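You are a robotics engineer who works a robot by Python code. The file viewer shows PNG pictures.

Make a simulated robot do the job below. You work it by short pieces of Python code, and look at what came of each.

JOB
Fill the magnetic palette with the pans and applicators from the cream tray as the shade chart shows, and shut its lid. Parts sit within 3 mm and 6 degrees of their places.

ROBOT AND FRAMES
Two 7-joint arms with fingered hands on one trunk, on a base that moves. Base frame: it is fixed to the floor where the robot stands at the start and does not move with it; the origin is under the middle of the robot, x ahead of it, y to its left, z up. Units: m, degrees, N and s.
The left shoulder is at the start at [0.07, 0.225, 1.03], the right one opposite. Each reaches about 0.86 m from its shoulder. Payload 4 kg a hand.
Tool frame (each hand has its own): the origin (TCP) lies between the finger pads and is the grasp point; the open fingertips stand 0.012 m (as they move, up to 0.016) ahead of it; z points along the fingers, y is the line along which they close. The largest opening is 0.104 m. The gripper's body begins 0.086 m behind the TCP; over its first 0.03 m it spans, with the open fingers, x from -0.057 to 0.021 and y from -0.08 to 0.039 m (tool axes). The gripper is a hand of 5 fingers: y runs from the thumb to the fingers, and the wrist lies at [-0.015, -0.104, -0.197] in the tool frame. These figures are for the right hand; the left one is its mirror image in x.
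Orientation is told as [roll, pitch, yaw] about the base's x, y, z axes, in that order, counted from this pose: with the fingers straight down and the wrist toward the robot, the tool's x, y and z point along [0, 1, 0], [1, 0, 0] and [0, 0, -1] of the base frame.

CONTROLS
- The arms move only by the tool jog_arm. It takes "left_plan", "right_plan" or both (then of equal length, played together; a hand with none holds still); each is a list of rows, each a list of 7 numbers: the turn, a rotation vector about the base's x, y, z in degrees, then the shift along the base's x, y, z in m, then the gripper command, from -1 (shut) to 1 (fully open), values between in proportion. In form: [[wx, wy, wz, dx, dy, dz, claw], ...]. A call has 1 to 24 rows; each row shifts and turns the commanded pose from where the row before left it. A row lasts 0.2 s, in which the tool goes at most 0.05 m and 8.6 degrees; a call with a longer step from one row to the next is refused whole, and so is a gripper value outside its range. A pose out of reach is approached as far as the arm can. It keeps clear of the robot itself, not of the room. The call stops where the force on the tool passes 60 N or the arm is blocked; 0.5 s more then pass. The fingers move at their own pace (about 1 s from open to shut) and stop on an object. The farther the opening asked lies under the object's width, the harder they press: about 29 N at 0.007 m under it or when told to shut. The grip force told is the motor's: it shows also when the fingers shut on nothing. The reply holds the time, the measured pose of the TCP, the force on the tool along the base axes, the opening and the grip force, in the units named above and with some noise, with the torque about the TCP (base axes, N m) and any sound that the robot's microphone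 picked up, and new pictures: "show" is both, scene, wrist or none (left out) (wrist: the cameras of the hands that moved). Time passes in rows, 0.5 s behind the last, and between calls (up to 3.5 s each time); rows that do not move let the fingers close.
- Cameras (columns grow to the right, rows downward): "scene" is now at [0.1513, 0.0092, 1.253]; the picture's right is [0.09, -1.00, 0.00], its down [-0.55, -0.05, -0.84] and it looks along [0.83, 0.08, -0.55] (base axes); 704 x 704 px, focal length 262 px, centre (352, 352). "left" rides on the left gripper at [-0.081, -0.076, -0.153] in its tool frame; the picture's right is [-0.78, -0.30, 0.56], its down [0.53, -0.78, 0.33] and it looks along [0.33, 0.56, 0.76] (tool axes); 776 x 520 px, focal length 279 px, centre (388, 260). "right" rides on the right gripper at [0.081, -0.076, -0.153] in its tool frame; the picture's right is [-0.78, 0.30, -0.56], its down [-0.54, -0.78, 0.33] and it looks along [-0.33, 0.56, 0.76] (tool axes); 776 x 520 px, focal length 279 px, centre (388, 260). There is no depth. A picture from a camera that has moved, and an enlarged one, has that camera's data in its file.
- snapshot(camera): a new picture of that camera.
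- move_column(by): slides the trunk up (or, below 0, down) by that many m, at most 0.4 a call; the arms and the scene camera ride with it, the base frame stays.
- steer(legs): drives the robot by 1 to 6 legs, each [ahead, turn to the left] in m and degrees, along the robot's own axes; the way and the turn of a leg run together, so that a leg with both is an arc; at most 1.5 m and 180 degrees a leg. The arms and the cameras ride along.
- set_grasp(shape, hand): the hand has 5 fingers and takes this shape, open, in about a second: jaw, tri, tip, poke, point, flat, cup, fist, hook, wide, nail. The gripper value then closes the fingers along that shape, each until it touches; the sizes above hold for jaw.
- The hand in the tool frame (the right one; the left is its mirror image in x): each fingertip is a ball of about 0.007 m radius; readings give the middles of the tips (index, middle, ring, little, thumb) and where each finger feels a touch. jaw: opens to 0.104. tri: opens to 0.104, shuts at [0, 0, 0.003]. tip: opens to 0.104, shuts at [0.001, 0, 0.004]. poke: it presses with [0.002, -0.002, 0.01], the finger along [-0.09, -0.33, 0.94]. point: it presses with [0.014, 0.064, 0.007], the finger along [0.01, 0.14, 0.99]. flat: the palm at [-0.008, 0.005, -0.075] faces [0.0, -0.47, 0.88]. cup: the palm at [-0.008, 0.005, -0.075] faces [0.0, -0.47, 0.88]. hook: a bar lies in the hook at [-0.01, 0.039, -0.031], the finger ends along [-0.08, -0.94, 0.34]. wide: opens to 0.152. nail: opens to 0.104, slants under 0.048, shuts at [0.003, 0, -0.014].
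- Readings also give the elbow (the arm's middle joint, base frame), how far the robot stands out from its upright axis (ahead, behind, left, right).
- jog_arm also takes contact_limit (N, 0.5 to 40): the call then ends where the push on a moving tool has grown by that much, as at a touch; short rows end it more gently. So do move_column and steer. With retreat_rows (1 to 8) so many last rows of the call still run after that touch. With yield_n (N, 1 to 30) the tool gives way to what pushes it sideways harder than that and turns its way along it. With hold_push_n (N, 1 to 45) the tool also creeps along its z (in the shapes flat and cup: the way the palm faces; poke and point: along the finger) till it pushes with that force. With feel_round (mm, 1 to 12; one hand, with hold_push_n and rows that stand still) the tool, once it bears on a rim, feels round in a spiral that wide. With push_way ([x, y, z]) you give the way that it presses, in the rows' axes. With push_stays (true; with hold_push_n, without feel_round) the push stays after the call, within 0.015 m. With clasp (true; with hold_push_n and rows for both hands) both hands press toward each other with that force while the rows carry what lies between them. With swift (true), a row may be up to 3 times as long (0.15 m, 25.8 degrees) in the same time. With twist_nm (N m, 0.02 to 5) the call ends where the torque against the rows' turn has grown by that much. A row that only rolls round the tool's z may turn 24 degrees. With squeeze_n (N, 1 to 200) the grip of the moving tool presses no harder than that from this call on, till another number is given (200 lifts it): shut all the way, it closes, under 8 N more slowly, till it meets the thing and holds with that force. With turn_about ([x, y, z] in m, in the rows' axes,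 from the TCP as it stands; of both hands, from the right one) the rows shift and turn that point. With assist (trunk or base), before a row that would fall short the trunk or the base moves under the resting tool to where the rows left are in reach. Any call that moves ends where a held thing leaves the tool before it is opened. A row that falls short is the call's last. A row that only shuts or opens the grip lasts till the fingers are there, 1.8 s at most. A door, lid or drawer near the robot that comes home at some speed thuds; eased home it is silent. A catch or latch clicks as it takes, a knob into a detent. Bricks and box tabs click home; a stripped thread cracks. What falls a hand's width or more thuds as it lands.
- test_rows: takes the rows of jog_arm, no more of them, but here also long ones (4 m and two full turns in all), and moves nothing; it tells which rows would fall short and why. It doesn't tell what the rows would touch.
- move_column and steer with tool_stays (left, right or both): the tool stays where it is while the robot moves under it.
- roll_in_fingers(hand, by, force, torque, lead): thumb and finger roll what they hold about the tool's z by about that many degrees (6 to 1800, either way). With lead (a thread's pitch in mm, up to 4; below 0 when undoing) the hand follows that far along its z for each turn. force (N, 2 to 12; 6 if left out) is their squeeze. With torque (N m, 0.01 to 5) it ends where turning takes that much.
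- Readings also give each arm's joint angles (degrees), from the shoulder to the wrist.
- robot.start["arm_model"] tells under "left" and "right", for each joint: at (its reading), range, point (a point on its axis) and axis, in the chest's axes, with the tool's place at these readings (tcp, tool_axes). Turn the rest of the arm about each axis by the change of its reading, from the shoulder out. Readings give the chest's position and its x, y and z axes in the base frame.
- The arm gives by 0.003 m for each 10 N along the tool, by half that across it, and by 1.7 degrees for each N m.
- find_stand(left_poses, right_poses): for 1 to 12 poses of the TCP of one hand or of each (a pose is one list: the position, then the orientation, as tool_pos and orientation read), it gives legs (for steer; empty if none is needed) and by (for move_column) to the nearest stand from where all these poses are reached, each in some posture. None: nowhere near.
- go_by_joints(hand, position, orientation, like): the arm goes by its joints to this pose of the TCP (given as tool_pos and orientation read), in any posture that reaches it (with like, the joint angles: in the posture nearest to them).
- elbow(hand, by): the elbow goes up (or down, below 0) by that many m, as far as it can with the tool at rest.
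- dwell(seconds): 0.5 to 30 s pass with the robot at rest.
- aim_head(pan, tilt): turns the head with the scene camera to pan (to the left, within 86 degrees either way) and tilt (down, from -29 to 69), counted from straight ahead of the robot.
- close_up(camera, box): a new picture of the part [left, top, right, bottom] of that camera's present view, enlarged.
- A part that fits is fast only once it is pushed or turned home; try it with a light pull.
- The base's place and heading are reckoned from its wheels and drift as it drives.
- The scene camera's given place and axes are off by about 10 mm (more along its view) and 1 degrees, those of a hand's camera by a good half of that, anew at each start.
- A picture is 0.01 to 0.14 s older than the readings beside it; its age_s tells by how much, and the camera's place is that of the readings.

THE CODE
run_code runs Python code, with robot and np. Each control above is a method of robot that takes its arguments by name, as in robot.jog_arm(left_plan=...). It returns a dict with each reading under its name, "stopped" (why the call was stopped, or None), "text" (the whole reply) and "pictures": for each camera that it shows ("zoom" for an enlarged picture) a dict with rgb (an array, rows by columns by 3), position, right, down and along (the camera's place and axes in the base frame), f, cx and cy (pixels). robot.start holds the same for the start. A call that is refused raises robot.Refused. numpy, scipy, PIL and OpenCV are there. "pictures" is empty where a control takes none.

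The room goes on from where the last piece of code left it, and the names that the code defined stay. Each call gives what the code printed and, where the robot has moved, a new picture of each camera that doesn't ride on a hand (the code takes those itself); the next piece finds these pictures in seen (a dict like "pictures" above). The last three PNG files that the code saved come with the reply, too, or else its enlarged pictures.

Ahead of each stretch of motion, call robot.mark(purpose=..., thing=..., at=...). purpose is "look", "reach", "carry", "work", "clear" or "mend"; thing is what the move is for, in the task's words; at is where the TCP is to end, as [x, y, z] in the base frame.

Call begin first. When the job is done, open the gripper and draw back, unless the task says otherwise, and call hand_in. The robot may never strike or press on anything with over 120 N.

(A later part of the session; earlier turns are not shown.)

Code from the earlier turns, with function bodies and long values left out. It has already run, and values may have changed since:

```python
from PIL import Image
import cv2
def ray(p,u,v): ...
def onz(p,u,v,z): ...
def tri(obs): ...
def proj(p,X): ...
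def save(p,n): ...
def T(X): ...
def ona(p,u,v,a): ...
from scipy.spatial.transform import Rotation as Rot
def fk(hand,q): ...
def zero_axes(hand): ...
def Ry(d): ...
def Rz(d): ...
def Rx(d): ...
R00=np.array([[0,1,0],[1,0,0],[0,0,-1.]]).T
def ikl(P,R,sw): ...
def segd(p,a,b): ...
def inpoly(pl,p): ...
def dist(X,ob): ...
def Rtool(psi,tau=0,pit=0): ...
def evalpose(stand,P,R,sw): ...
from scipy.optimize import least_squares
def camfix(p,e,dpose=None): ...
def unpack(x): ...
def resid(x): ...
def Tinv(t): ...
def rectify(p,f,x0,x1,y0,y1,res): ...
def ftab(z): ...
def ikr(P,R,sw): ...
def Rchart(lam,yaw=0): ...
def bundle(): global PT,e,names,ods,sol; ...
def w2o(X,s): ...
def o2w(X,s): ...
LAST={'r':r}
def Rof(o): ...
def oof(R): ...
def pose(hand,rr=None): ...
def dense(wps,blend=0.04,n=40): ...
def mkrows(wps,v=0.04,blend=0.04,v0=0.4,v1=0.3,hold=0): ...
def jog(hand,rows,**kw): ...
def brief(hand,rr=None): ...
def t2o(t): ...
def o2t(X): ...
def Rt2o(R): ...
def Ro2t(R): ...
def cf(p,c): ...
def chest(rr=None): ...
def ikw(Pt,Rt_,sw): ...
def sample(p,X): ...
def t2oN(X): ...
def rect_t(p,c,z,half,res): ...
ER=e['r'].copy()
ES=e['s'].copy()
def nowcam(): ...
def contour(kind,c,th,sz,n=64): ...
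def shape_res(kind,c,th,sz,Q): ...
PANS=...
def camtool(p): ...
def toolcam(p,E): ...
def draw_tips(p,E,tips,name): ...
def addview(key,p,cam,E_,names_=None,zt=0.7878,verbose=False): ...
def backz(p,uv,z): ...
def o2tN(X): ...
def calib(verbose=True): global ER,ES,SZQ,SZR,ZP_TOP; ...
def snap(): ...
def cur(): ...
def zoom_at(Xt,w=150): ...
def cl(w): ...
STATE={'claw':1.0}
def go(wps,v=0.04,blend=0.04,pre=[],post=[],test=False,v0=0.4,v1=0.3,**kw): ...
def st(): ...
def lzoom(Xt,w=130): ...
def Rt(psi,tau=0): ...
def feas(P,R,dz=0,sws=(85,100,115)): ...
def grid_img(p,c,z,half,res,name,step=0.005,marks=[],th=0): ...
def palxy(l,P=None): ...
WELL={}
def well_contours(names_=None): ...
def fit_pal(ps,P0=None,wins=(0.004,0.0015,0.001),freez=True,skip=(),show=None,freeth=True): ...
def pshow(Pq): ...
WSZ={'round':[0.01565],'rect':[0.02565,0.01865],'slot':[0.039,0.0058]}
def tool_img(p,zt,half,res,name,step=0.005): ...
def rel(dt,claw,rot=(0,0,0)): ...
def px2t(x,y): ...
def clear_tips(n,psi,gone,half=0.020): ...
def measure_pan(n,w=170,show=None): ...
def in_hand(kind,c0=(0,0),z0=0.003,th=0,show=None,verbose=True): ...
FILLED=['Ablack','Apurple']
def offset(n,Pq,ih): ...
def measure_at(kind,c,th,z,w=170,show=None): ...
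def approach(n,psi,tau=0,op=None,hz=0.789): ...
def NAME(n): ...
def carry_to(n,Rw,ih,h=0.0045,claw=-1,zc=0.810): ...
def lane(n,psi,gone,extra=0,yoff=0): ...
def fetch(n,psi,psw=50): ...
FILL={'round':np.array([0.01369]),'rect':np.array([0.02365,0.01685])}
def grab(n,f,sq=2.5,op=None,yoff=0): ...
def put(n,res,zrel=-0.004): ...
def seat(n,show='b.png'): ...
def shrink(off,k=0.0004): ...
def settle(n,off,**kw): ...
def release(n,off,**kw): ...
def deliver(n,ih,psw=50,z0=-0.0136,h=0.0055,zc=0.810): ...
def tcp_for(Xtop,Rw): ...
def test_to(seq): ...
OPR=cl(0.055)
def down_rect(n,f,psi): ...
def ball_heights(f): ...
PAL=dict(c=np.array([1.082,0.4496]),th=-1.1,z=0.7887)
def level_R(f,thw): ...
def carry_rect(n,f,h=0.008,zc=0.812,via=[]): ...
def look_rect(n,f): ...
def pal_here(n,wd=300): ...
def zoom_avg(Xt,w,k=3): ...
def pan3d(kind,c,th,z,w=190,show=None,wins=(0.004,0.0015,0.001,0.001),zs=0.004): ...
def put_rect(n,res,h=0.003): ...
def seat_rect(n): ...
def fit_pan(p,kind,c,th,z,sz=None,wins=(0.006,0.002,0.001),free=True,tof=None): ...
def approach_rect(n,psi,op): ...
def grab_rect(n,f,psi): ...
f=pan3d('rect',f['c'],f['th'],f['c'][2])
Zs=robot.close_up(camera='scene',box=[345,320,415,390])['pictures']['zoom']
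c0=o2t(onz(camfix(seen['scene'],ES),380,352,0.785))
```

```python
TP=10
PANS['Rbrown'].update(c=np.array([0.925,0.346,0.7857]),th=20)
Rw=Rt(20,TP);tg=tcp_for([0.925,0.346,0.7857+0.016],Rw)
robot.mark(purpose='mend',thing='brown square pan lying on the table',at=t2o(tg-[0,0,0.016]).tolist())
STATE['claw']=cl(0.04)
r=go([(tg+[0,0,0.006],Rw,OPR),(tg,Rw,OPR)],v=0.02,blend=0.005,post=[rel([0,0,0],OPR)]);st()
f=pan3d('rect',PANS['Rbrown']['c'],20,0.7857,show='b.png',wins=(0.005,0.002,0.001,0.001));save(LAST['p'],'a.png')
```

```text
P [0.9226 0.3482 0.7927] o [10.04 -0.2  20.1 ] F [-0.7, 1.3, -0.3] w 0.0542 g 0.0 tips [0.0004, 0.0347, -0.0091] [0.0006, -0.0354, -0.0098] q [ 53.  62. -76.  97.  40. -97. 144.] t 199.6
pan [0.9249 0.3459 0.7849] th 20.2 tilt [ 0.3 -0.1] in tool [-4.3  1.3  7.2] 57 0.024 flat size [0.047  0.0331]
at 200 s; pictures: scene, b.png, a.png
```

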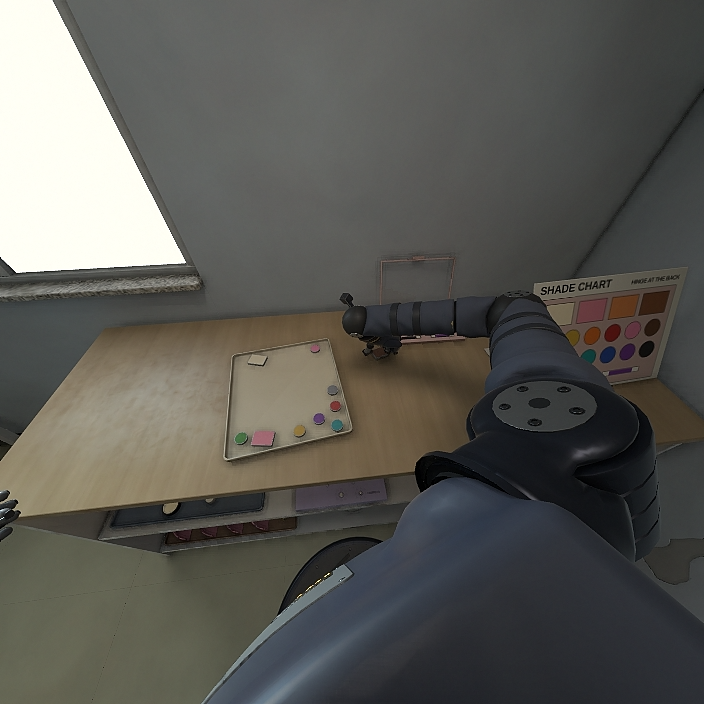

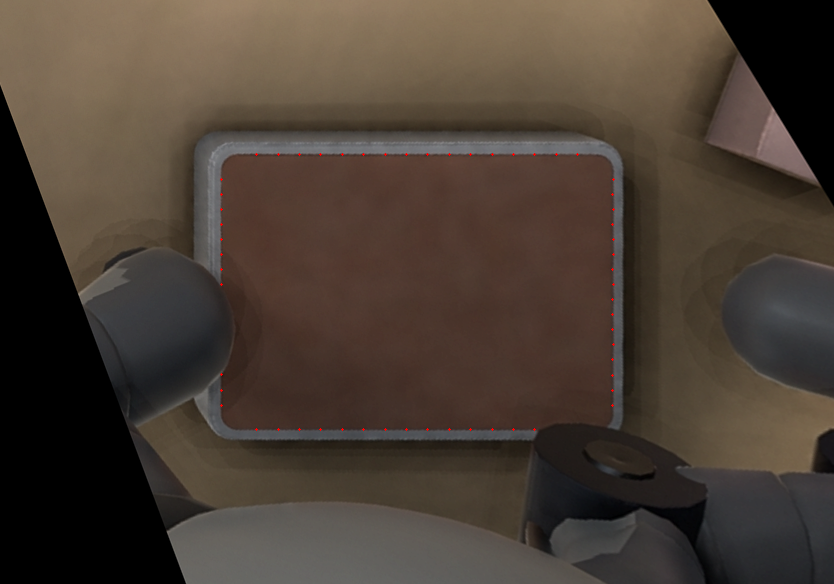

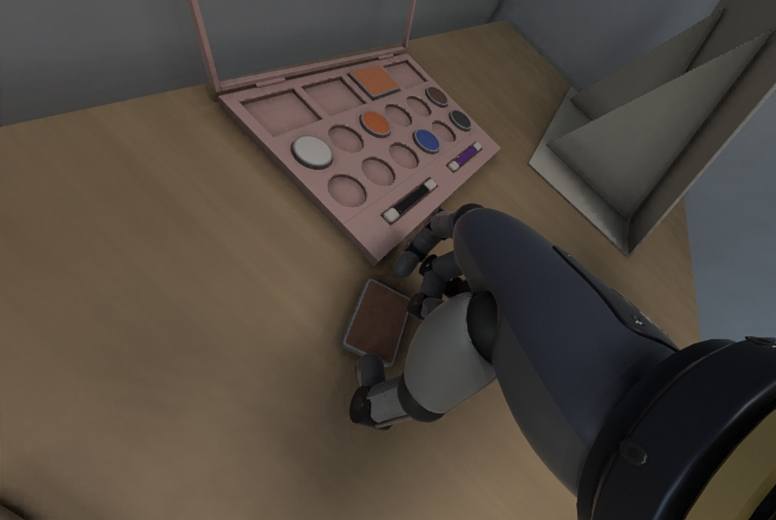

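```python
OP2=cl(0.050)
def seat_tips(f,psi,tau=TP):
    P,R=cur();Rw=Rt(psi,tau);d=(f['c']-Rw@np.array([0.0005,0.0012,-0.0068]))-P;rot=np.degrees(Rot.from_matrix(Rw@R.T).as_rotvec())
    rows=[rel([d[0],d[1],d[2]*0.15],OPR,rot),rel([0,0,d[2]*0.45],OPR),rel([0,0,d[2]*0.4],OPR)]
    r=jog('right',rows,contact_limit=3);STATE['claw']=OPR;st()
    r=jog('right',[rel([0,0,0],OPR),rel([0,0,0],OPR),rel([0,0,0],OP2),rel([0,0,-0.002],OP2)]+[rel([0,0,0],OP2)]*3,hold_push_n=5.5,push_way=[0,0,-1],squeeze_n=2);STATE['claw']=OP2;st()
    f=pan3d('rect',f['c'],f['th'],f['c'][2],show='b.png');print(ball_heights(f));return f
f=seat_tips(f,f['th'])
```

```text
P [0.9235 0.345  0.7786] o [10.06 -0.07 20.15] F [0.5, 0.8, 1.1] w 0.0544 g 0.0 tips [0.0004, 0.0347, -0.0091] [0.0006, -0.0354, -0.0098] q [ 52.  62. -76.  96.  39. -95. 145.] t 200.7
    right_touch: [-, -, -, -, [-0.0035, -0.0315, -0.0005]]
P [0.9243 0.3447 0.777 ] o [10.07  0.02 20.22] F [-1.3, -0.3, 5.2] w 0.0534 g 1.6 tips [0.0014, 0.0323, -0.0101] [0.0013, -0.0344, -0.0106] q [ 51.  62. -76.  96.  39. -95. 145.] t 202.9
    right_touch: [[-0.0041, 0.0284, -0.0028], -, -, -, [-0.0038, -0.0301, -0.0021]]
pan [0.9255 0.3455 0.7855] th 20.2 tilt [-0.  -0.2] in tool [ 1.9  1.3 -8.3] 59 0.024 flat size [0.0474 0.0334]
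[1.6 2.3]
at 203 s; pictures: scene, b.png
```

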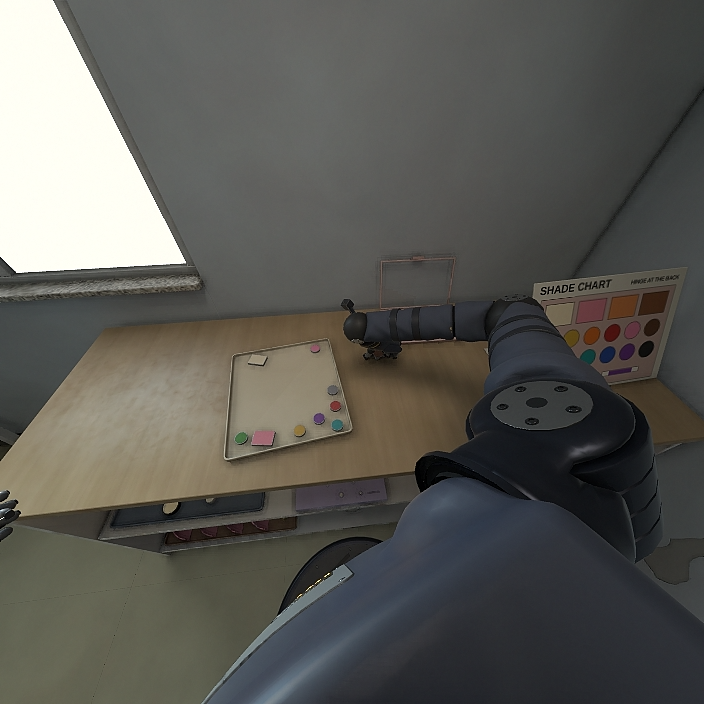

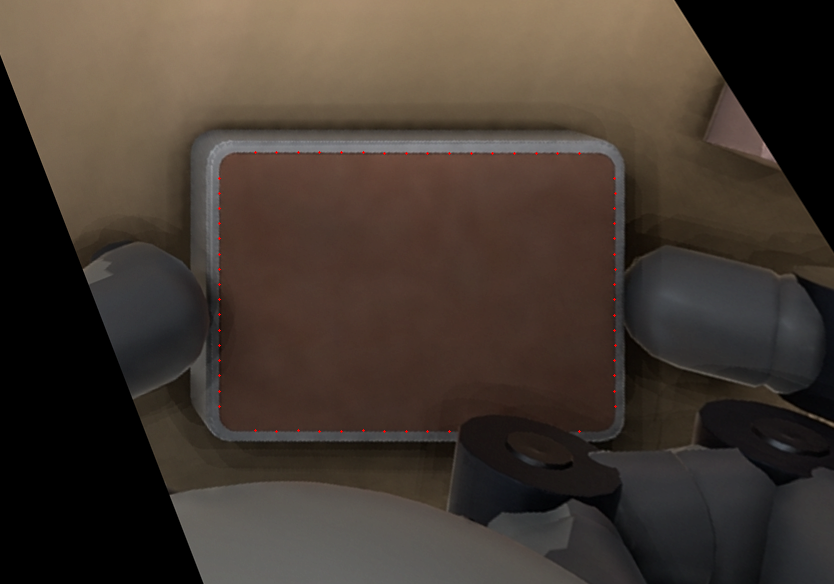

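```python
r=jog('right',[rel([0,0,0],-1),rel([0,0,-0.0004],-1),rel([0,0,0],-1)],squeeze_n=3.5);STATE['claw']=-1;st()
f=pan3d('rect',f['c'],f['th'],f['c'][2],show='b.png');print(ball_heights(f))
```

```text
P [0.9247 0.345  0.7767] o [10.09 -0.06 20.14] F [-0.8, -0.6, 4.2] w 0.053 g 3.8 tips [-0.0002, 0.031, -0.0097] [0.0009, -0.0323, -0.0114] q [ 51.  62. -76.  96.  39. -95. 145.] t 203.8
    right_touch: [[-0.002, 0.0268, -0.0052], -, -, -, [-0.0025, -0.0266, -0.0033]]
pan [0.9259 0.3456 0.7855] th 20.2 tilt [ 0.1 -0. ] in tool [ 1.7  1.3 -8.7] 60 0.040 flat size [0.0472 0.0333]
[0.7 2.6]
at 204 s; pictures: scene, b.png
```

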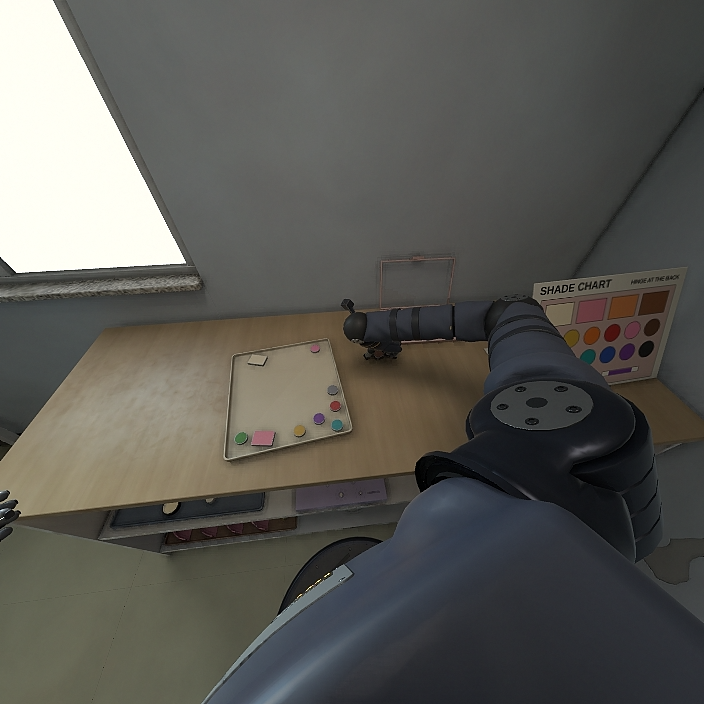

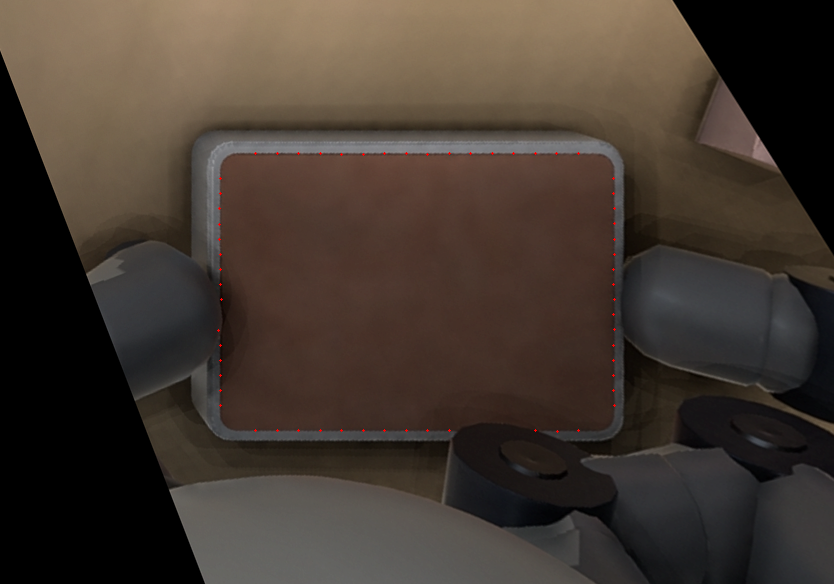

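```python
def lift_check(f):
    r=jog('right',[rel([0,0,0.004],-1),rel([0,0,0.004],-1)]);st()
    f2=pan3d('rect',f['c']+[0,0,0.006],f['th'],f['c'][2]+0.0055,show='b.png');print(ball_heights(f2))
    ok=f2['c'][2]-f['c'][2]>0.003 and f2['ct'][2]-f['ct'][2]<0.0008 and r['right_width']>0.0495
    print('held',ok);return ok,f2
def carry_rect(n,f,h=0.008,zc=0.804,via=[],tau=15,**kw):
    Rw=level_R(f,PAL['th']);o=oof(Rw);Rw=Rz(PAL['th'])@Rx(tau-o[0])@Rz(-PAL['th'])@Rw;print('hand',oof(Rw));w=palxy(WELL[n][1]);P,R=cur()
    tg=np.r_[w,PAL['z']+0.0007+h+0.007]-Rw@f['ct']
    robot.mark(purpose='carry',thing=NAME(n),at=t2o(tg-[0,0,h-0.004]).tolist())
    wp=[(np.r_[P[:2],zc],R,-1)]+via+[(np.r_[tg[:2],zc+0.001],Rw,-1),(tg,Rw,-1)]
    t=go(wp,test=True,v=0.045,v0=0.25,v1=0.2,blend=0.02)
    if not t.startswith('every'): print(t);return None
    r=go(wp,v=0.045,v0=0.25,v1=0.2,blend=0.02,**kw);st()
    if r['stopped']: return None
    return look_rect(n,f)
ok,f=lift_check(f)
if ok: res=carry_rect('Rbrown',f,h=0.011,squeeze_n=2.2)
```

```text
P [0.9239 0.3453 0.7812] o [10.14 -0.11 20.15] F [-0.2, -0.3, 0.3] w 0.053 g 3.6 tips [-0.0002, 0.031, -0.0097] [0.0009, -0.0323, -0.0114] q [ 52.  62. -76.  97.  39. -96. 145.] t 204.7
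    right_touch: [[0.0, 0.0254, -0.0097], -, -, -, [-0.0002, -0.025, -0.01]]
pan [0.9253 0.3459 0.7899] th 19.9 tilt [-0.8 -1.5] in tool [ 1.6  1.6 -8.6] 60 0.046 flat size [0.0472 0.0332]
[0.2 3.2]
held True
hand [15.0006  1.0577 -0.786 ]
STOPPED stopped in row 8 (right hand): the held thing left the tool; the commanded pose is now the measured one
P [1.0636 0.4405 0.8061] o [12.78  0.88  8.27] F [-0.2, -0.1, 0.3] w 0.0427 g 0.1 tips [0.0012, 0.0278, -0.0144] [0.0018, -0.0292, -0.0155] q [ 53.  69. -71.  75.  44. -83. 133.] t 206.6
at 207 s; pictures: scene, b.png
```

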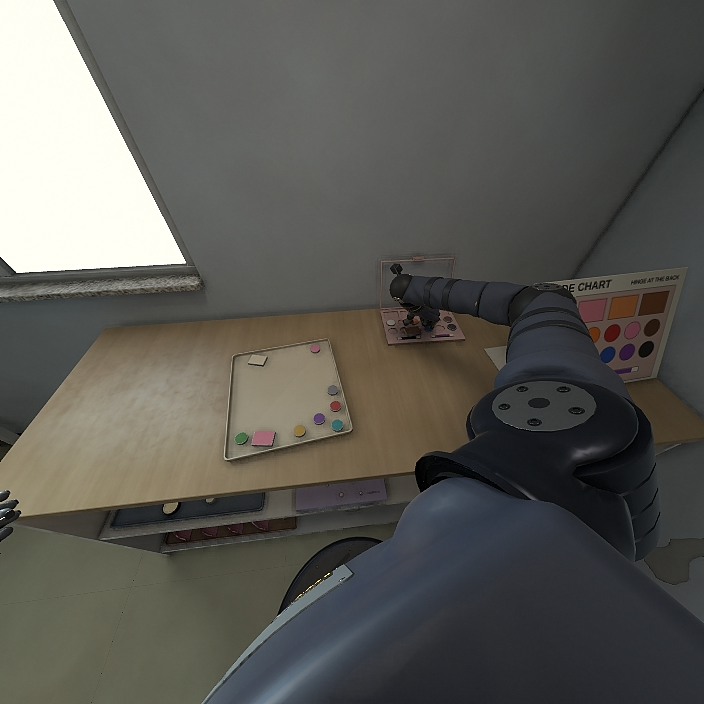

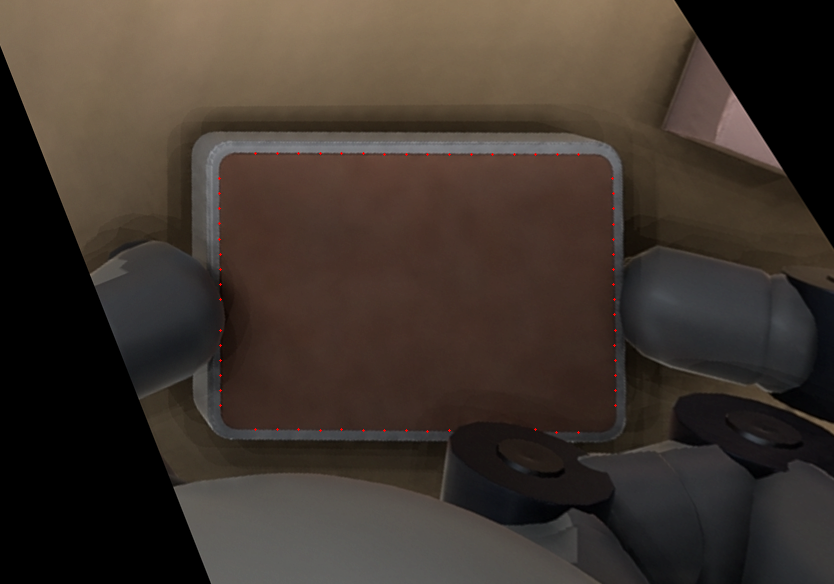

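```python
snap();save(LAST['p'],'a.png')
Zs=robot.close_up(camera='scene',box=[375,290,465,380])['pictures']['zoom'];save(Zs,'b.png')
pl=robot.snapshot(camera='left')['pictures']['left'];save(lzoom([1.04,0.43,0.80],110),'c.png')
```

```text
at 208 s; pictures: a.png, b.png, c.png
```

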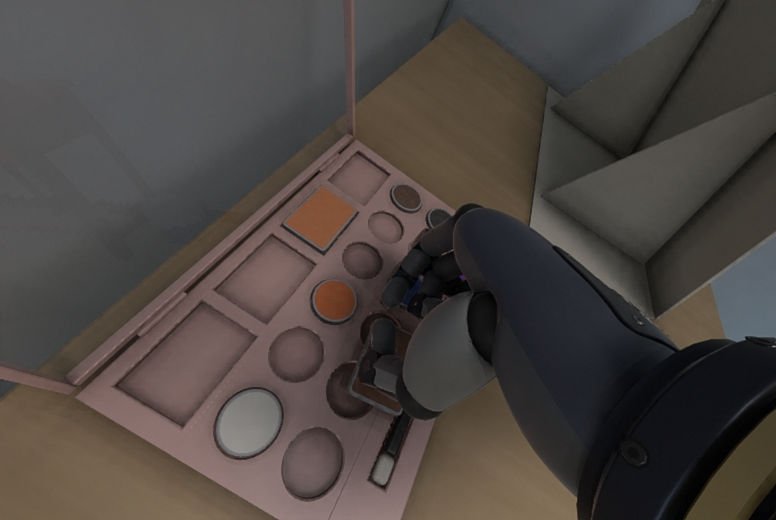

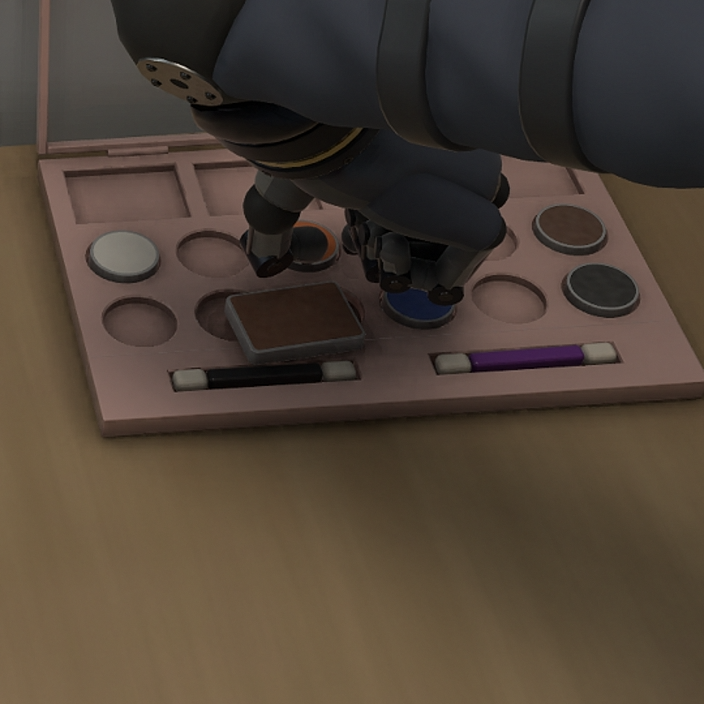

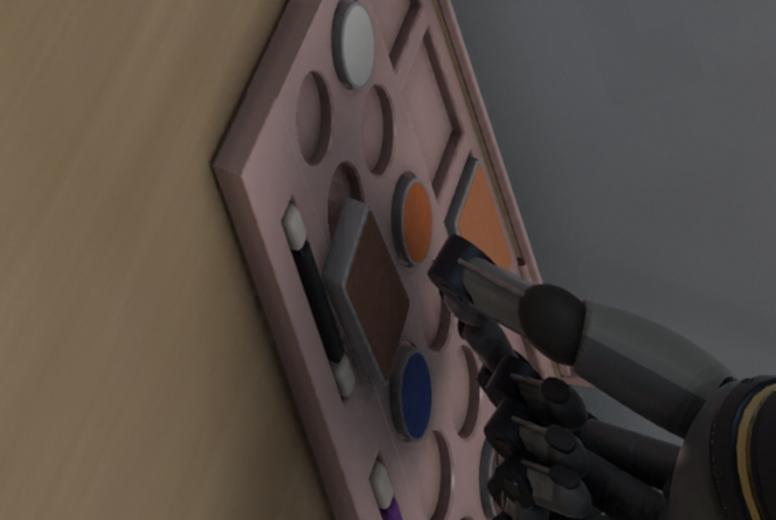

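```python
Pq,Za=pal_here('teal')
Zs=robot.close_up(camera='scene',box=[375,290,465,380])['pictures']['zoom'];pcs=camfix(Zs,ES)
# tie the scene camera to the palette by the seated pans
sh=[]
for n in ('white','brown','black'):
    w=palxy(WELL[n][1],Pq);g=fit_pan(pcs,'round',w,0,Pq['z']+0.0042,wins=(0.005,0.002,0.001));sh.append(g['c'][:2]-w);print(n,(g['c'][:2]-w)*1000,g['n'])
sh=np.mean(sh,0)
c0=o2t(onz(pcs,295,318,Pq['z']+0.008));g=fit_pan(pcs,'rect',c0,10,Pq['z']+0.008,wins=(0.005,0.002,0.001),free=False)
cR=g['c'][:2]-sh;print('pan',cR,g['th'],g['n'],'local',(cR-Pq['c'])@Rz(Pq['th'])[:2,:2],g['th']-Pq['th'])
def plan_img(items,name):
    im=np.full((720,1080,3),235,np.uint8);S=4000
    px=lambda l:(int(540+l[0]*S),int(400-l[1]*S))
    cv2.rectangle(im,px((-0.126,0.092)),px((0.126,-0.077)),(120,120,120),1)
    for n,(k,l) in WELL.items():
        col=(200,80,80);t=-1 if n in FILLED else 2
        if k=='round': cv2.circle(im,px(l),int(0.0156*S),col,t)
        else: cv2.rectangle(im,px(l-WSZ[k]),px(l+WSZ[k]),col,t)
    for c,th in items:
        R2=Rz(th)[:2,:2];P=np.array([px(c+R2@np.array(q)) for q in [(0.025,0.018),(-0.025,0.018),(-0.025,-0.018),(0.025,-0.018)]]);cv2.polylines(im,[P],True,(0,0,0),2)
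        for y,rr in [(0.0315,0.004),(0.05,0.0065),(-0.0315,0.004),(-0.053,0.008)]: cv2.circle(im,px(c+R2@np.array([y,0])),int(rr*S),(0,0,255),2)
    Image.fromarray(im).save(name)
plan_img([((cR-Pq['c'])@Rz(Pq['th'])[:2,:2],g['th']-Pq['th'])],'a.png')
```

```text
PAL c [1.0819 0.4496] th -1.04 z 0.7884 grow 0.04 n 674/743 rms 0.15
white [-0.4297 -3.1846] 64
brown [-1.6036 -3.6293] 50
black [-1.0425 -3.325 ] 64
pan [1.0446 0.4201] 5.613076332285259 46 local [-0.0368 -0.0301] 6.657203307018059
at 208 s; pictures: a.png
```

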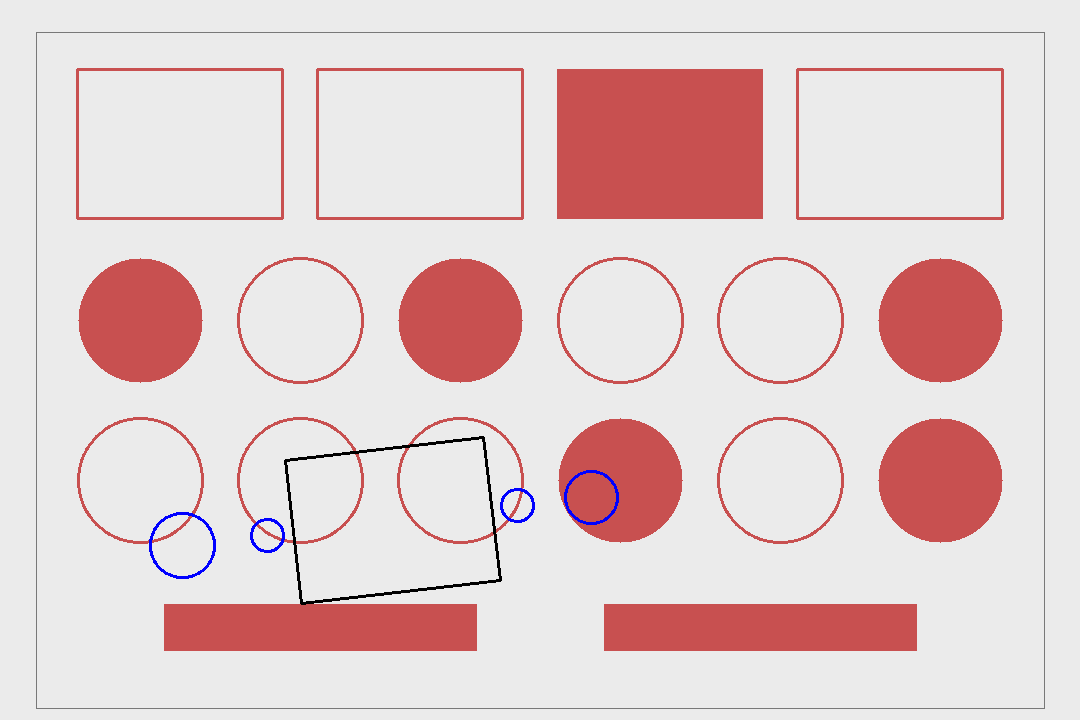

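```python
OPW=cl(0.049);STATE['claw']=OPW
GPW=np.array([0.0012,0.0009,-0.0138])
def Rtp(psi,tau,pit): return Rz(psi)@Ry(pit)@Rx(tau)@R00
Rw=Rtp(5.6,8,-0.7);top=Pq['z']+0.008
sidev=Rz(5.6)@[0,1,0]
tg=np.r_[cR,top+0.0115]+sidev*0.003-Rw@GPW
robot.mark(purpose='mend',thing='brown square pan lying on the palette',at=t2o(tg-[0,0,0.0115]).tolist())
r=go([(tg+[0,0,0.005],Rw,OPW),(tg,Rw,OPW)],v=0.012,blend=0.004,post=[rel([0,0,0],OPW)]);st()
f=pan3d('rect',cR,5.6,top,show='b.png',wins=(0.005,0.002,0.001,0.001));save(zoom_at(f['c'],300),'a.png')
```

```text
P [1.0425 0.4246 0.7941] o [ 7.95 -0.72  5.55] F [0.6, -0.5, 0.4] w 0.049 g 0.1 tips [0.0009, 0.0316, -0.0125] [0.0005, -0.0323, -0.0134] q [ 54.  64. -72.  73.  45. -90. 133.] t 209.8
pan [1.0439 0.4191 0.7969] th 5.6 tilt [0.3 0.1] in tool [-5.2  0.8 -3.6] 49 0.025 flat size [0.0473 0.0333]
at 210 s; pictures: scene, b.png, a.png
```

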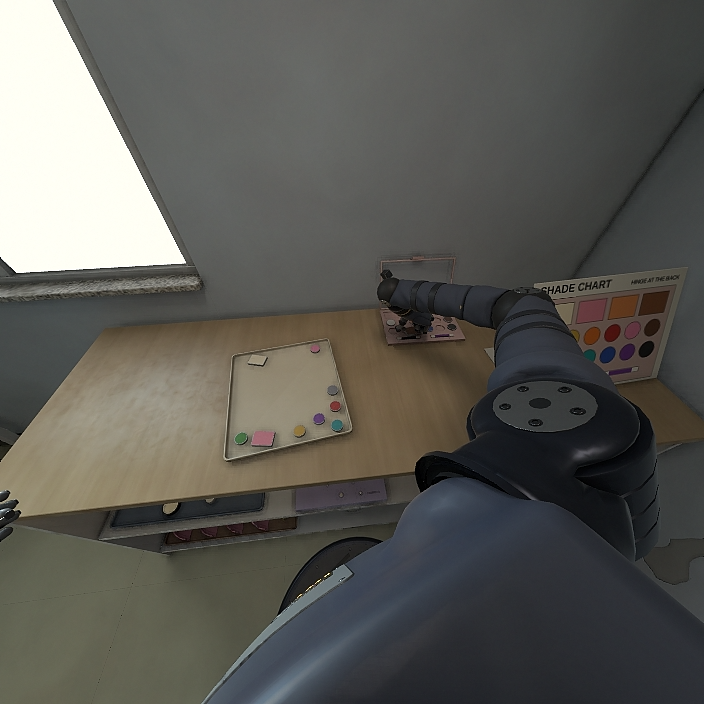

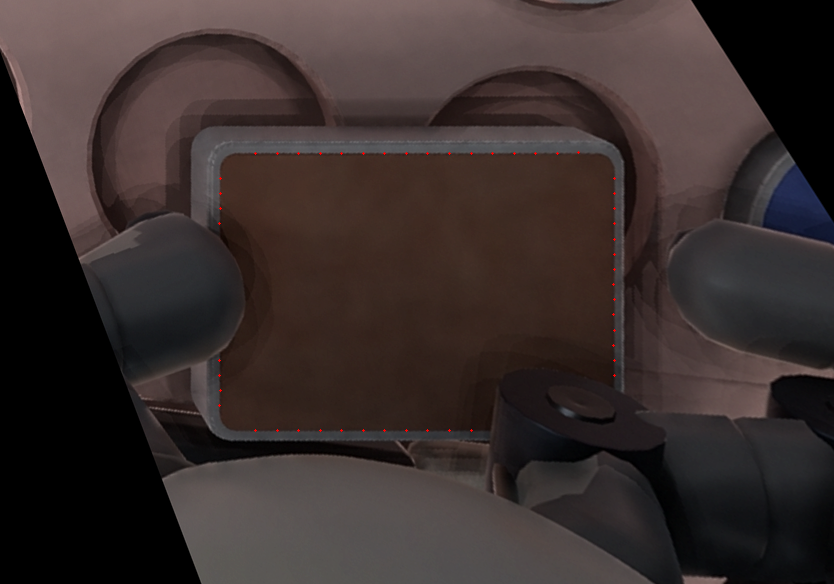

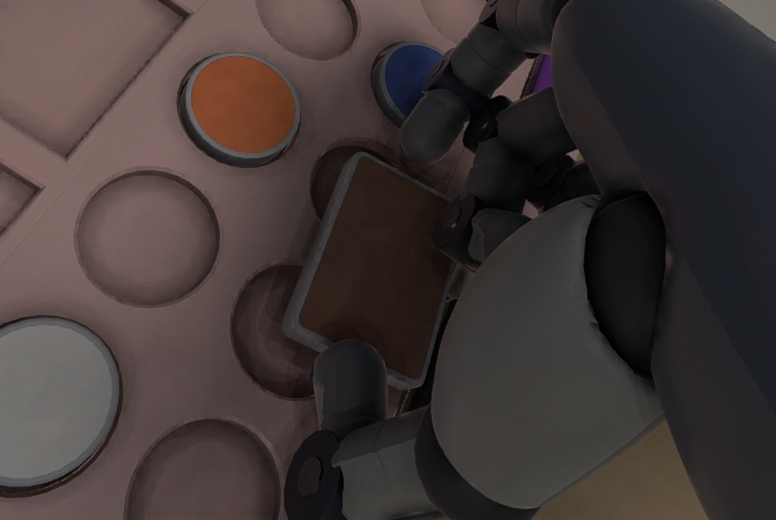

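```python
d=-sidev*0.0012+Rz(5.6)@np.array([-0.0003,0,0])
r=jog('right',[rel([d[0],d[1],-0.001],OPW),rel([0,0,-0.003],OPW)]+[rel([0,0,0],OPW)]*5,hold_push_n=6,push_way=[0,0,-1],squeeze_n=4);st()
f=pan3d('rect',f['c'],f['th'],f['c'][2],show='b.png');print(ball_heights(f))
```

```text
P [1.0427 0.4224 0.785 ] o [ 8.18 -0.46  5.54] F [0.1, -0.1, 5.4] w 0.0487 g 0.1 tips [0.0011, 0.0325, -0.0125] [0.0015, -0.0315, -0.0144] q [ 53.  64. -71.  72.  45. -89. 134.] t 211.5
    right_touch: [[0.001, 0.0251, -0.0131], -, -, -, [-0.0026, -0.0305, -0.0069]]
pan [1.0447 0.4179 0.7973] th 5.6 tilt [0.2 0.1] in tool [ -2.9   1.6 -12.8] 47 0.035 flat size [0.0473 0.0333]
[0.5 1.9]
at 212 s; pictures: scene, b.png
```

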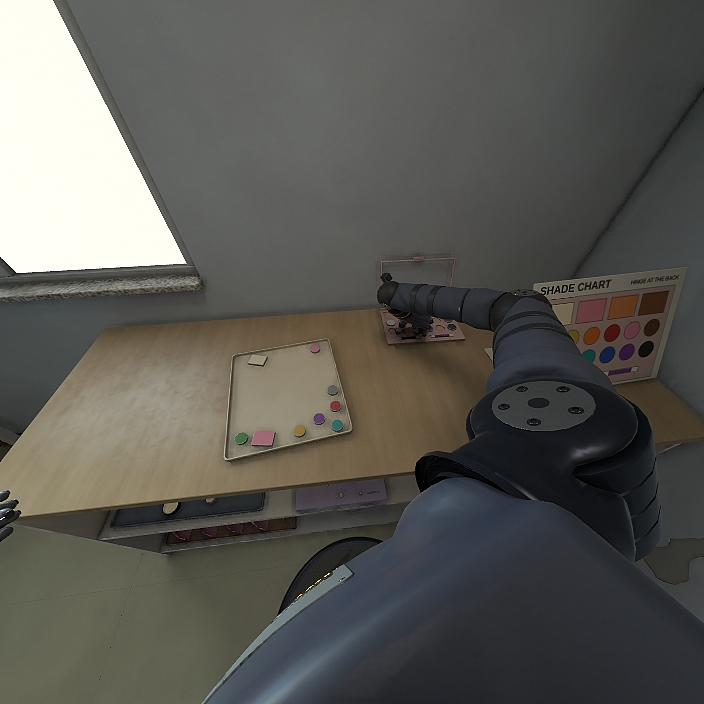

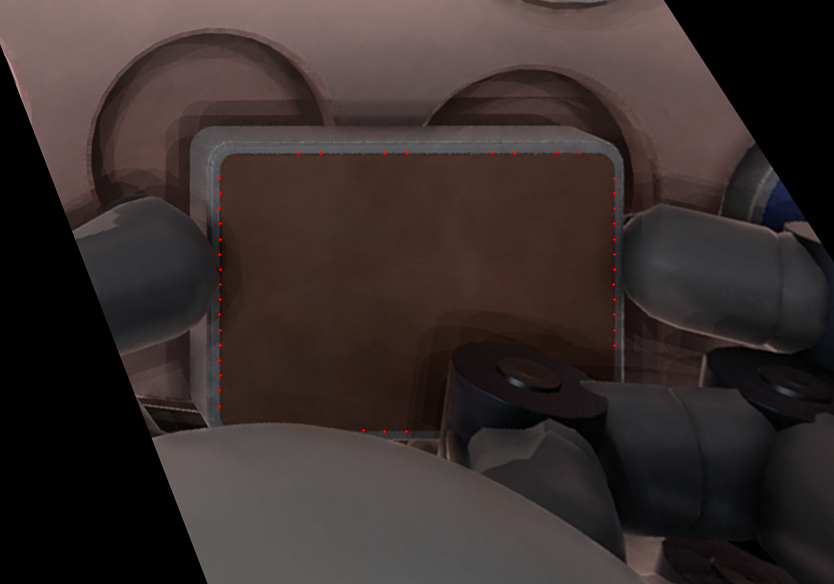

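```python
r=jog('right',[rel([0,0,0],-1)]*3,squeeze_n=3);STATE['claw']=-1;st()
f=pan3d('rect',f['c'],f['th'],f['c'][2]);print(ball_heights(f))
r=jog('right',[rel([0,0,0.004],-1),rel([0,0,0.004],-1)]+[rel([0,0,0],-1)]*4);st()
f2=pan3d('rect',f['c']+[0,0,0.006],f['th'],f['c'][2]+0.0055,show='b.png');print(ball_heights(f2))
```

```text
P [1.0423 0.4224 0.7847] o [ 8.17 -0.43  5.59] F [-1.6, 0.4, 6.4] w 0.0487 g 3.1 tips [0.0004, 0.0308, -0.0125] [0.0019, -0.0315, -0.0138] q [ 53.  64. -71.  72.  45. -89. 134.] t 212.3
    right_touch: [[0.0003, 0.0256, -0.0132], -, -, -, [-0.0023, -0.0291, -0.0086]]
pan [1.0443 0.4179 0.7973] th 5.6 tilt [0.2 0. ] in tool [ -2.8   1.6 -13.1] 47 0.060 flat size [0.0472 0.0332]
[0.1 1.1]
P [1.0436 0.4213 0.7894] o [ 7.87 -0.73  5.59] F [-0.2, 0.3, 0.5] w 0.0456 g 3.1 tips [0.0012, 0.0308, -0.0134] [0.0019, -0.0315, -0.0138] q [ 53.  64. -71.  73.  45. -90. 134.] t 213.6
    right_touch: [[0.0006, 0.0253, -0.014], -, -, -, [0.0015, -0.0246, -0.0135]]
pan [1.0453 0.4172 0.8032] th 5.3 tilt [0.4 0.6] in tool [ -2.3   1.4 -14.2] 44 0.066 flat size [0.0471 0.0332]
[ 0.3 -0.6]
at 214 s; pictures: scene, b.png
```

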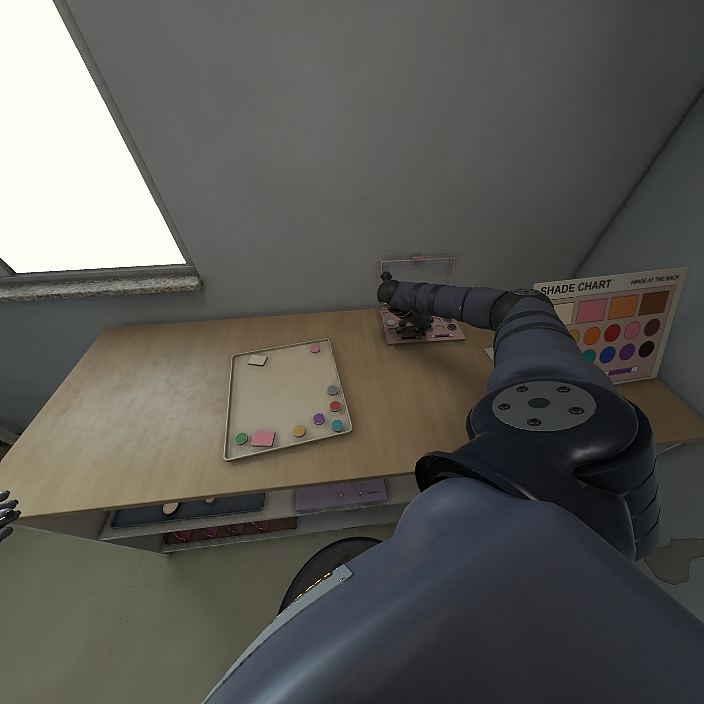

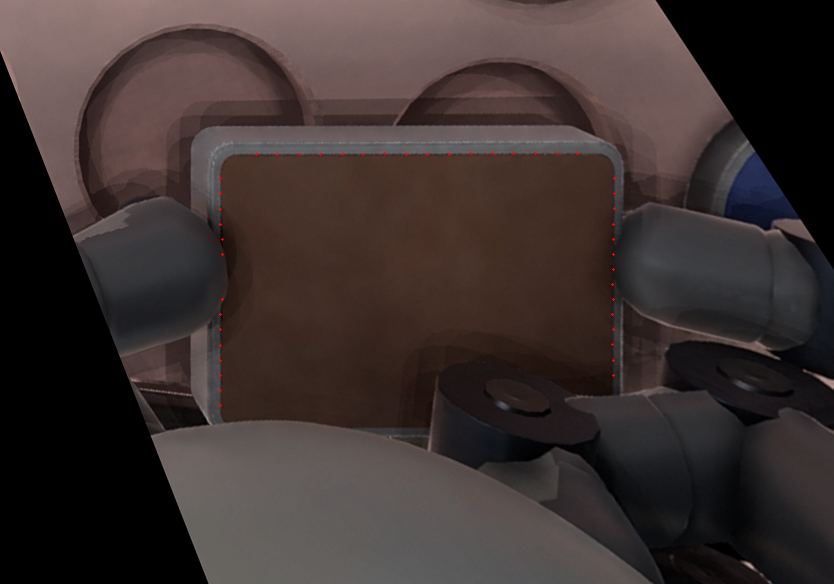

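```python
def carry_rect(n,f,h=0.008,zc=0.80,via=[],tau=14,v=0.035,**kw):
    Rw=level_R(f,PAL['th']);o=oof(Rw);Rw=Rz(PAL['th'])@Rx(tau-o[0])@Rz(-PAL['th'])@Rw;print('hand',oof(Rw));w=palxy(WELL[n][1]);P,R=cur()
    tg=np.r_[w,PAL['z']+0.0007+h]-Rw@(f['ct']-f['Rt'][:,2]*0.007)
    robot.mark(purpose='carry',thing=NAME(n),at=t2o(tg-[0,0,h-0.004]).tolist())
    wp=[(np.r_[P[:2],zc],R,-1)]+via+[(np.r_[tg[:2],zc+0.001],Rw,-1),(tg,Rw,-1)]
    t=go(wp,test=True,v=v,v0=0.25,v1=0.2,blend=0.02)
    if not t.startswith('every'): print(t);return None
    r=go(wp,v=v,v0=0.25,v1=0.2,blend=0.02,**kw);st()
    if r['stopped']: return None
    return look_rect(n,f)
def pan3d(kind,c,th,z,w=190,show=None,wins=(0.004,0.0015,0.001,0.001),zs=0.004,R0=np.eye(3)):
    """R0: expected tilt of the pan's top"""
    snap();Z=zoom_avg([c[0],c[1],z],w);pc=camfix(Z,ER);c3=np.array([c[0],c[1],z])
    tof=lambda X:t2oN((np.asarray(X,float)-c3)@R0.T+c3)
    f=fit_pan(pc,kind,c,th,z,sz=FILL[kind],wins=wins[:2],free=False,tof=tof)
    if f is not None: f=fit_pan(pc,kind,f['c'],f['th'],z,sz=FILL[kind],wins=wins[1:],tof=tof)
    if f is None: save(Z,show or 'a.png');print('no fit');return None
    uv=f['Quv'];o=o2t(pc['position']);D=o2tN(backz(pc,uv,z))-o;t0=Rot.from_matrix(R0).as_rotvec()[:2]
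    def ff(x):
        Rr=Rot.from_rotvec([x[3],x[4],0]).as_matrix();n=Rr[:,2];X=o+D*(((x[:3]-o)@n)/(D@n))[:,None];L=(X-x[:3])@Rr
        return np.r_[shape_res(kind,np.zeros(2),x[5],FILL[kind],L[:,:2])*1000,(x[3:5]-t0)*1.0,(x[2]-z)/zs*0.1]
    so=least_squares(ff,[*o2t(tof(f['c'])),*t0,f['th']],loss='soft_l1',f_scale=0.1,x_scale=[1e-3]*3+[0.02,0.02,1]);x=so.x
    if kind=='round': x[5]=0
    P,R=camtool(Z);P=o2t(P);R=Ro2t(R);Rp=Rot.from_rotvec([x[3],x[4],0]).as_matrix()
    out=dict(c=x[:3],c3=x[:3],th=x[5],tilt=np.degrees(x[3:5]),n=f['n'],rms=float(np.sqrt(np.mean(so.fun[:-3]**2))),ct=R.T@(x[:3]-P),Rt=R.T@Rp@Rz(x[5]),bot=x[:3]-Rp[:,2]*0.007)
    print('pan',x[:3],'th %.1f'%x[5],'tilt',out['tilt'].round(1),'in tool',(out['ct']*1000).round(1),f['n'],'%.3f'%out['rms'],'flat size',f['sz']*2)
    if show: grid_img(pc,x[:3],x[2],(0.05,0.035),0.00012,show,step=0,marks=[o2tN(backz(pc,uv,x[2]))],th=f['th'])
    return out
def look_rect(n,f):
    P,R=cur();c=P+R@f['ct'];Rp=R@f['Rt'];th=np.degrees(np.arctan2(Rp[1,0],Rp[0,0]));f2=pan3d('rect',c,th,c[2],show='b.png',R0=Rp@Rz(-th),zs=0.002)
    Pq,Za=pal_here(n);save(Za,'a.png');w=palxy(WELL[n][1],Pq)
    off=f2['bot']-np.r_[w,Pq['z']+0.0007];dth=(f2['th']-Pq['th']+90)%180-90
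    print('offset mm',(off*1000).round(2),'dth %.2f'%dth,'balls',ball_heights(f2));return off,dth,f2,Pq
res=carry_rect('Rbrown',f2,h=0.0105,squeeze_n=3)
pl=robot.snapshot(camera='left')['pictures']['left'];save(lzoom([1.12,0.52,0.88],160),'c.png')
```

```text
hand [14.0015 -1.2737 -0.9157]
P [1.1717 0.5181 0.7949] o [14.07 -1.27 -1.23] F [-0.4, 0.0, 0.2] w 0.0456 g 3.1 tips [0.0012, 0.0308, -0.0134] [0.0019, -0.0315, -0.0138] q [ 59.  53. -66.  26.  41. -68. 113.] t 215.8
    right_touch: [[0.0006, 0.0257, -0.0144], -, -, -, [0.0007, -0.0235, -0.0145]]
pan [1.1731 0.5124 0.8071] th -1.2 tilt [ 7. -1.] in tool [ -2.6   1.8 -13.2] 45 0.063 flat size [0.0471 0.0332]
PAL c [1.0806 0.4495] th -1.06 z 0.7900 grow 0.00 n 88/102 rms 0.09
offset mm [1.45 1.37 9.48] dth -0.15 balls [0.9 0.9]
at 216 s; pictures: scene, b.png, a.png, c.png
```

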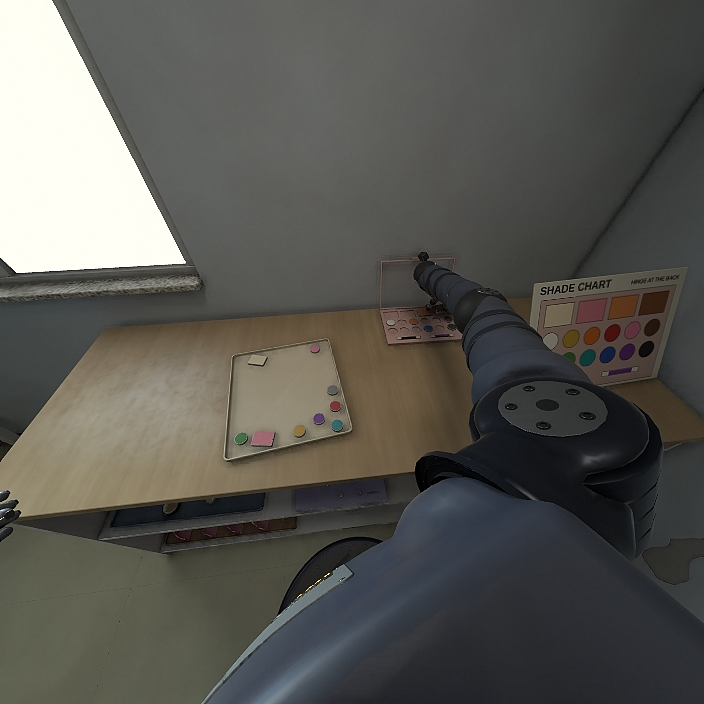

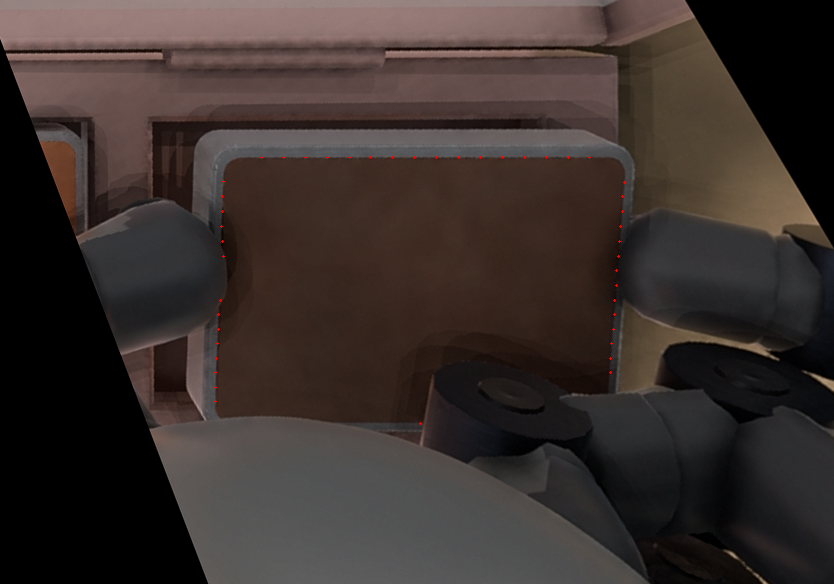

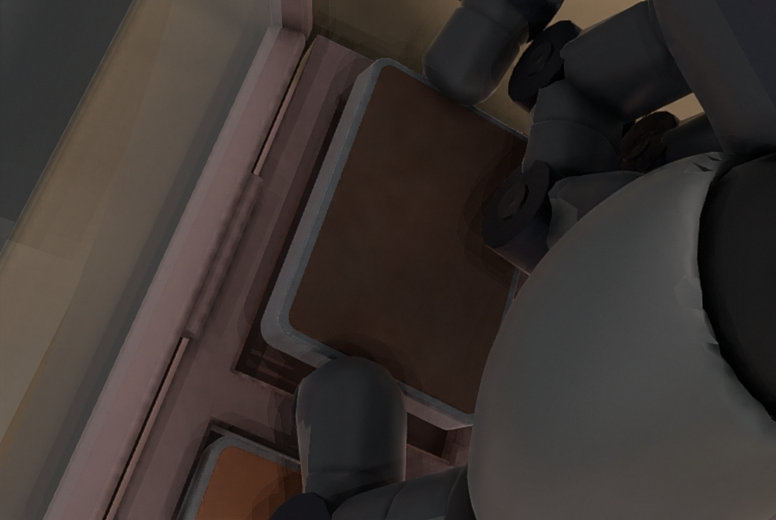

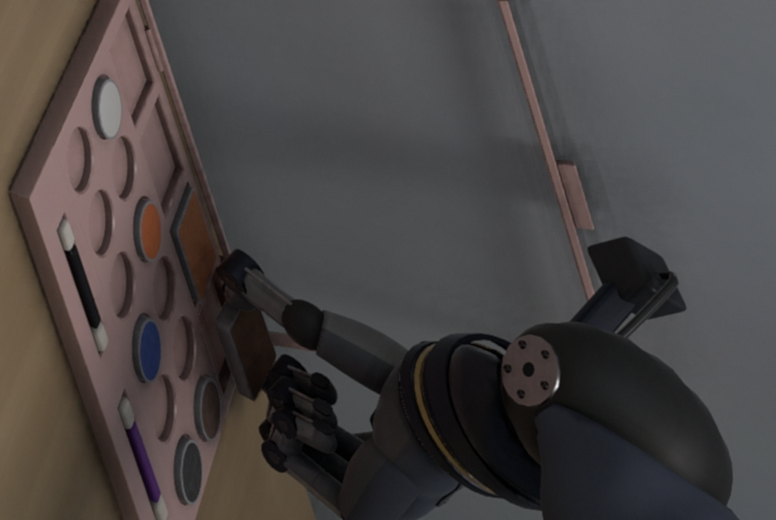

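```python
off,dth,f2,Pq=res
def local_check(n,Pq,name='a.png'):
    w=palxy(WELL[n][1],Pq);Z=zoom_avg([*w,0.789],230);pc=camfix(Z,ER)
    cs=[np.c_[palxy(c[1],Pq),np.zeros(len(c[1]))] for c in well_contours([k for k in WELL if WELL[k][0]=='rect'])]
    grid_img(pc,w,Pq['z'],(0.05,0.03),0.0001,name,step=0,marks=cs,th=Pq['th'])
local_check('Rbrown',Pq)
g=pan3d('rect',palxy(WELL['Rorange'][1],Pq),Pq['th'],Pq['z']+0.0042,zs=0.001)
if g: print('neighbour vs its well',(g['c']-np.r_[palxy(WELL['Rorange'][1],Pq),Pq['z']+0.0007])*1000)
```

```text
pan [1.1114 0.5132 0.7942] th -1.1 tilt [0.5 0.4] in tool [ -5.9 -60.1  -2.1] 40 0.018 flat size [0.0472 0.0332]
neighbour vs its well [-0.3803  0.2692  3.556 ]
at 216 s; pictures: a.png
```

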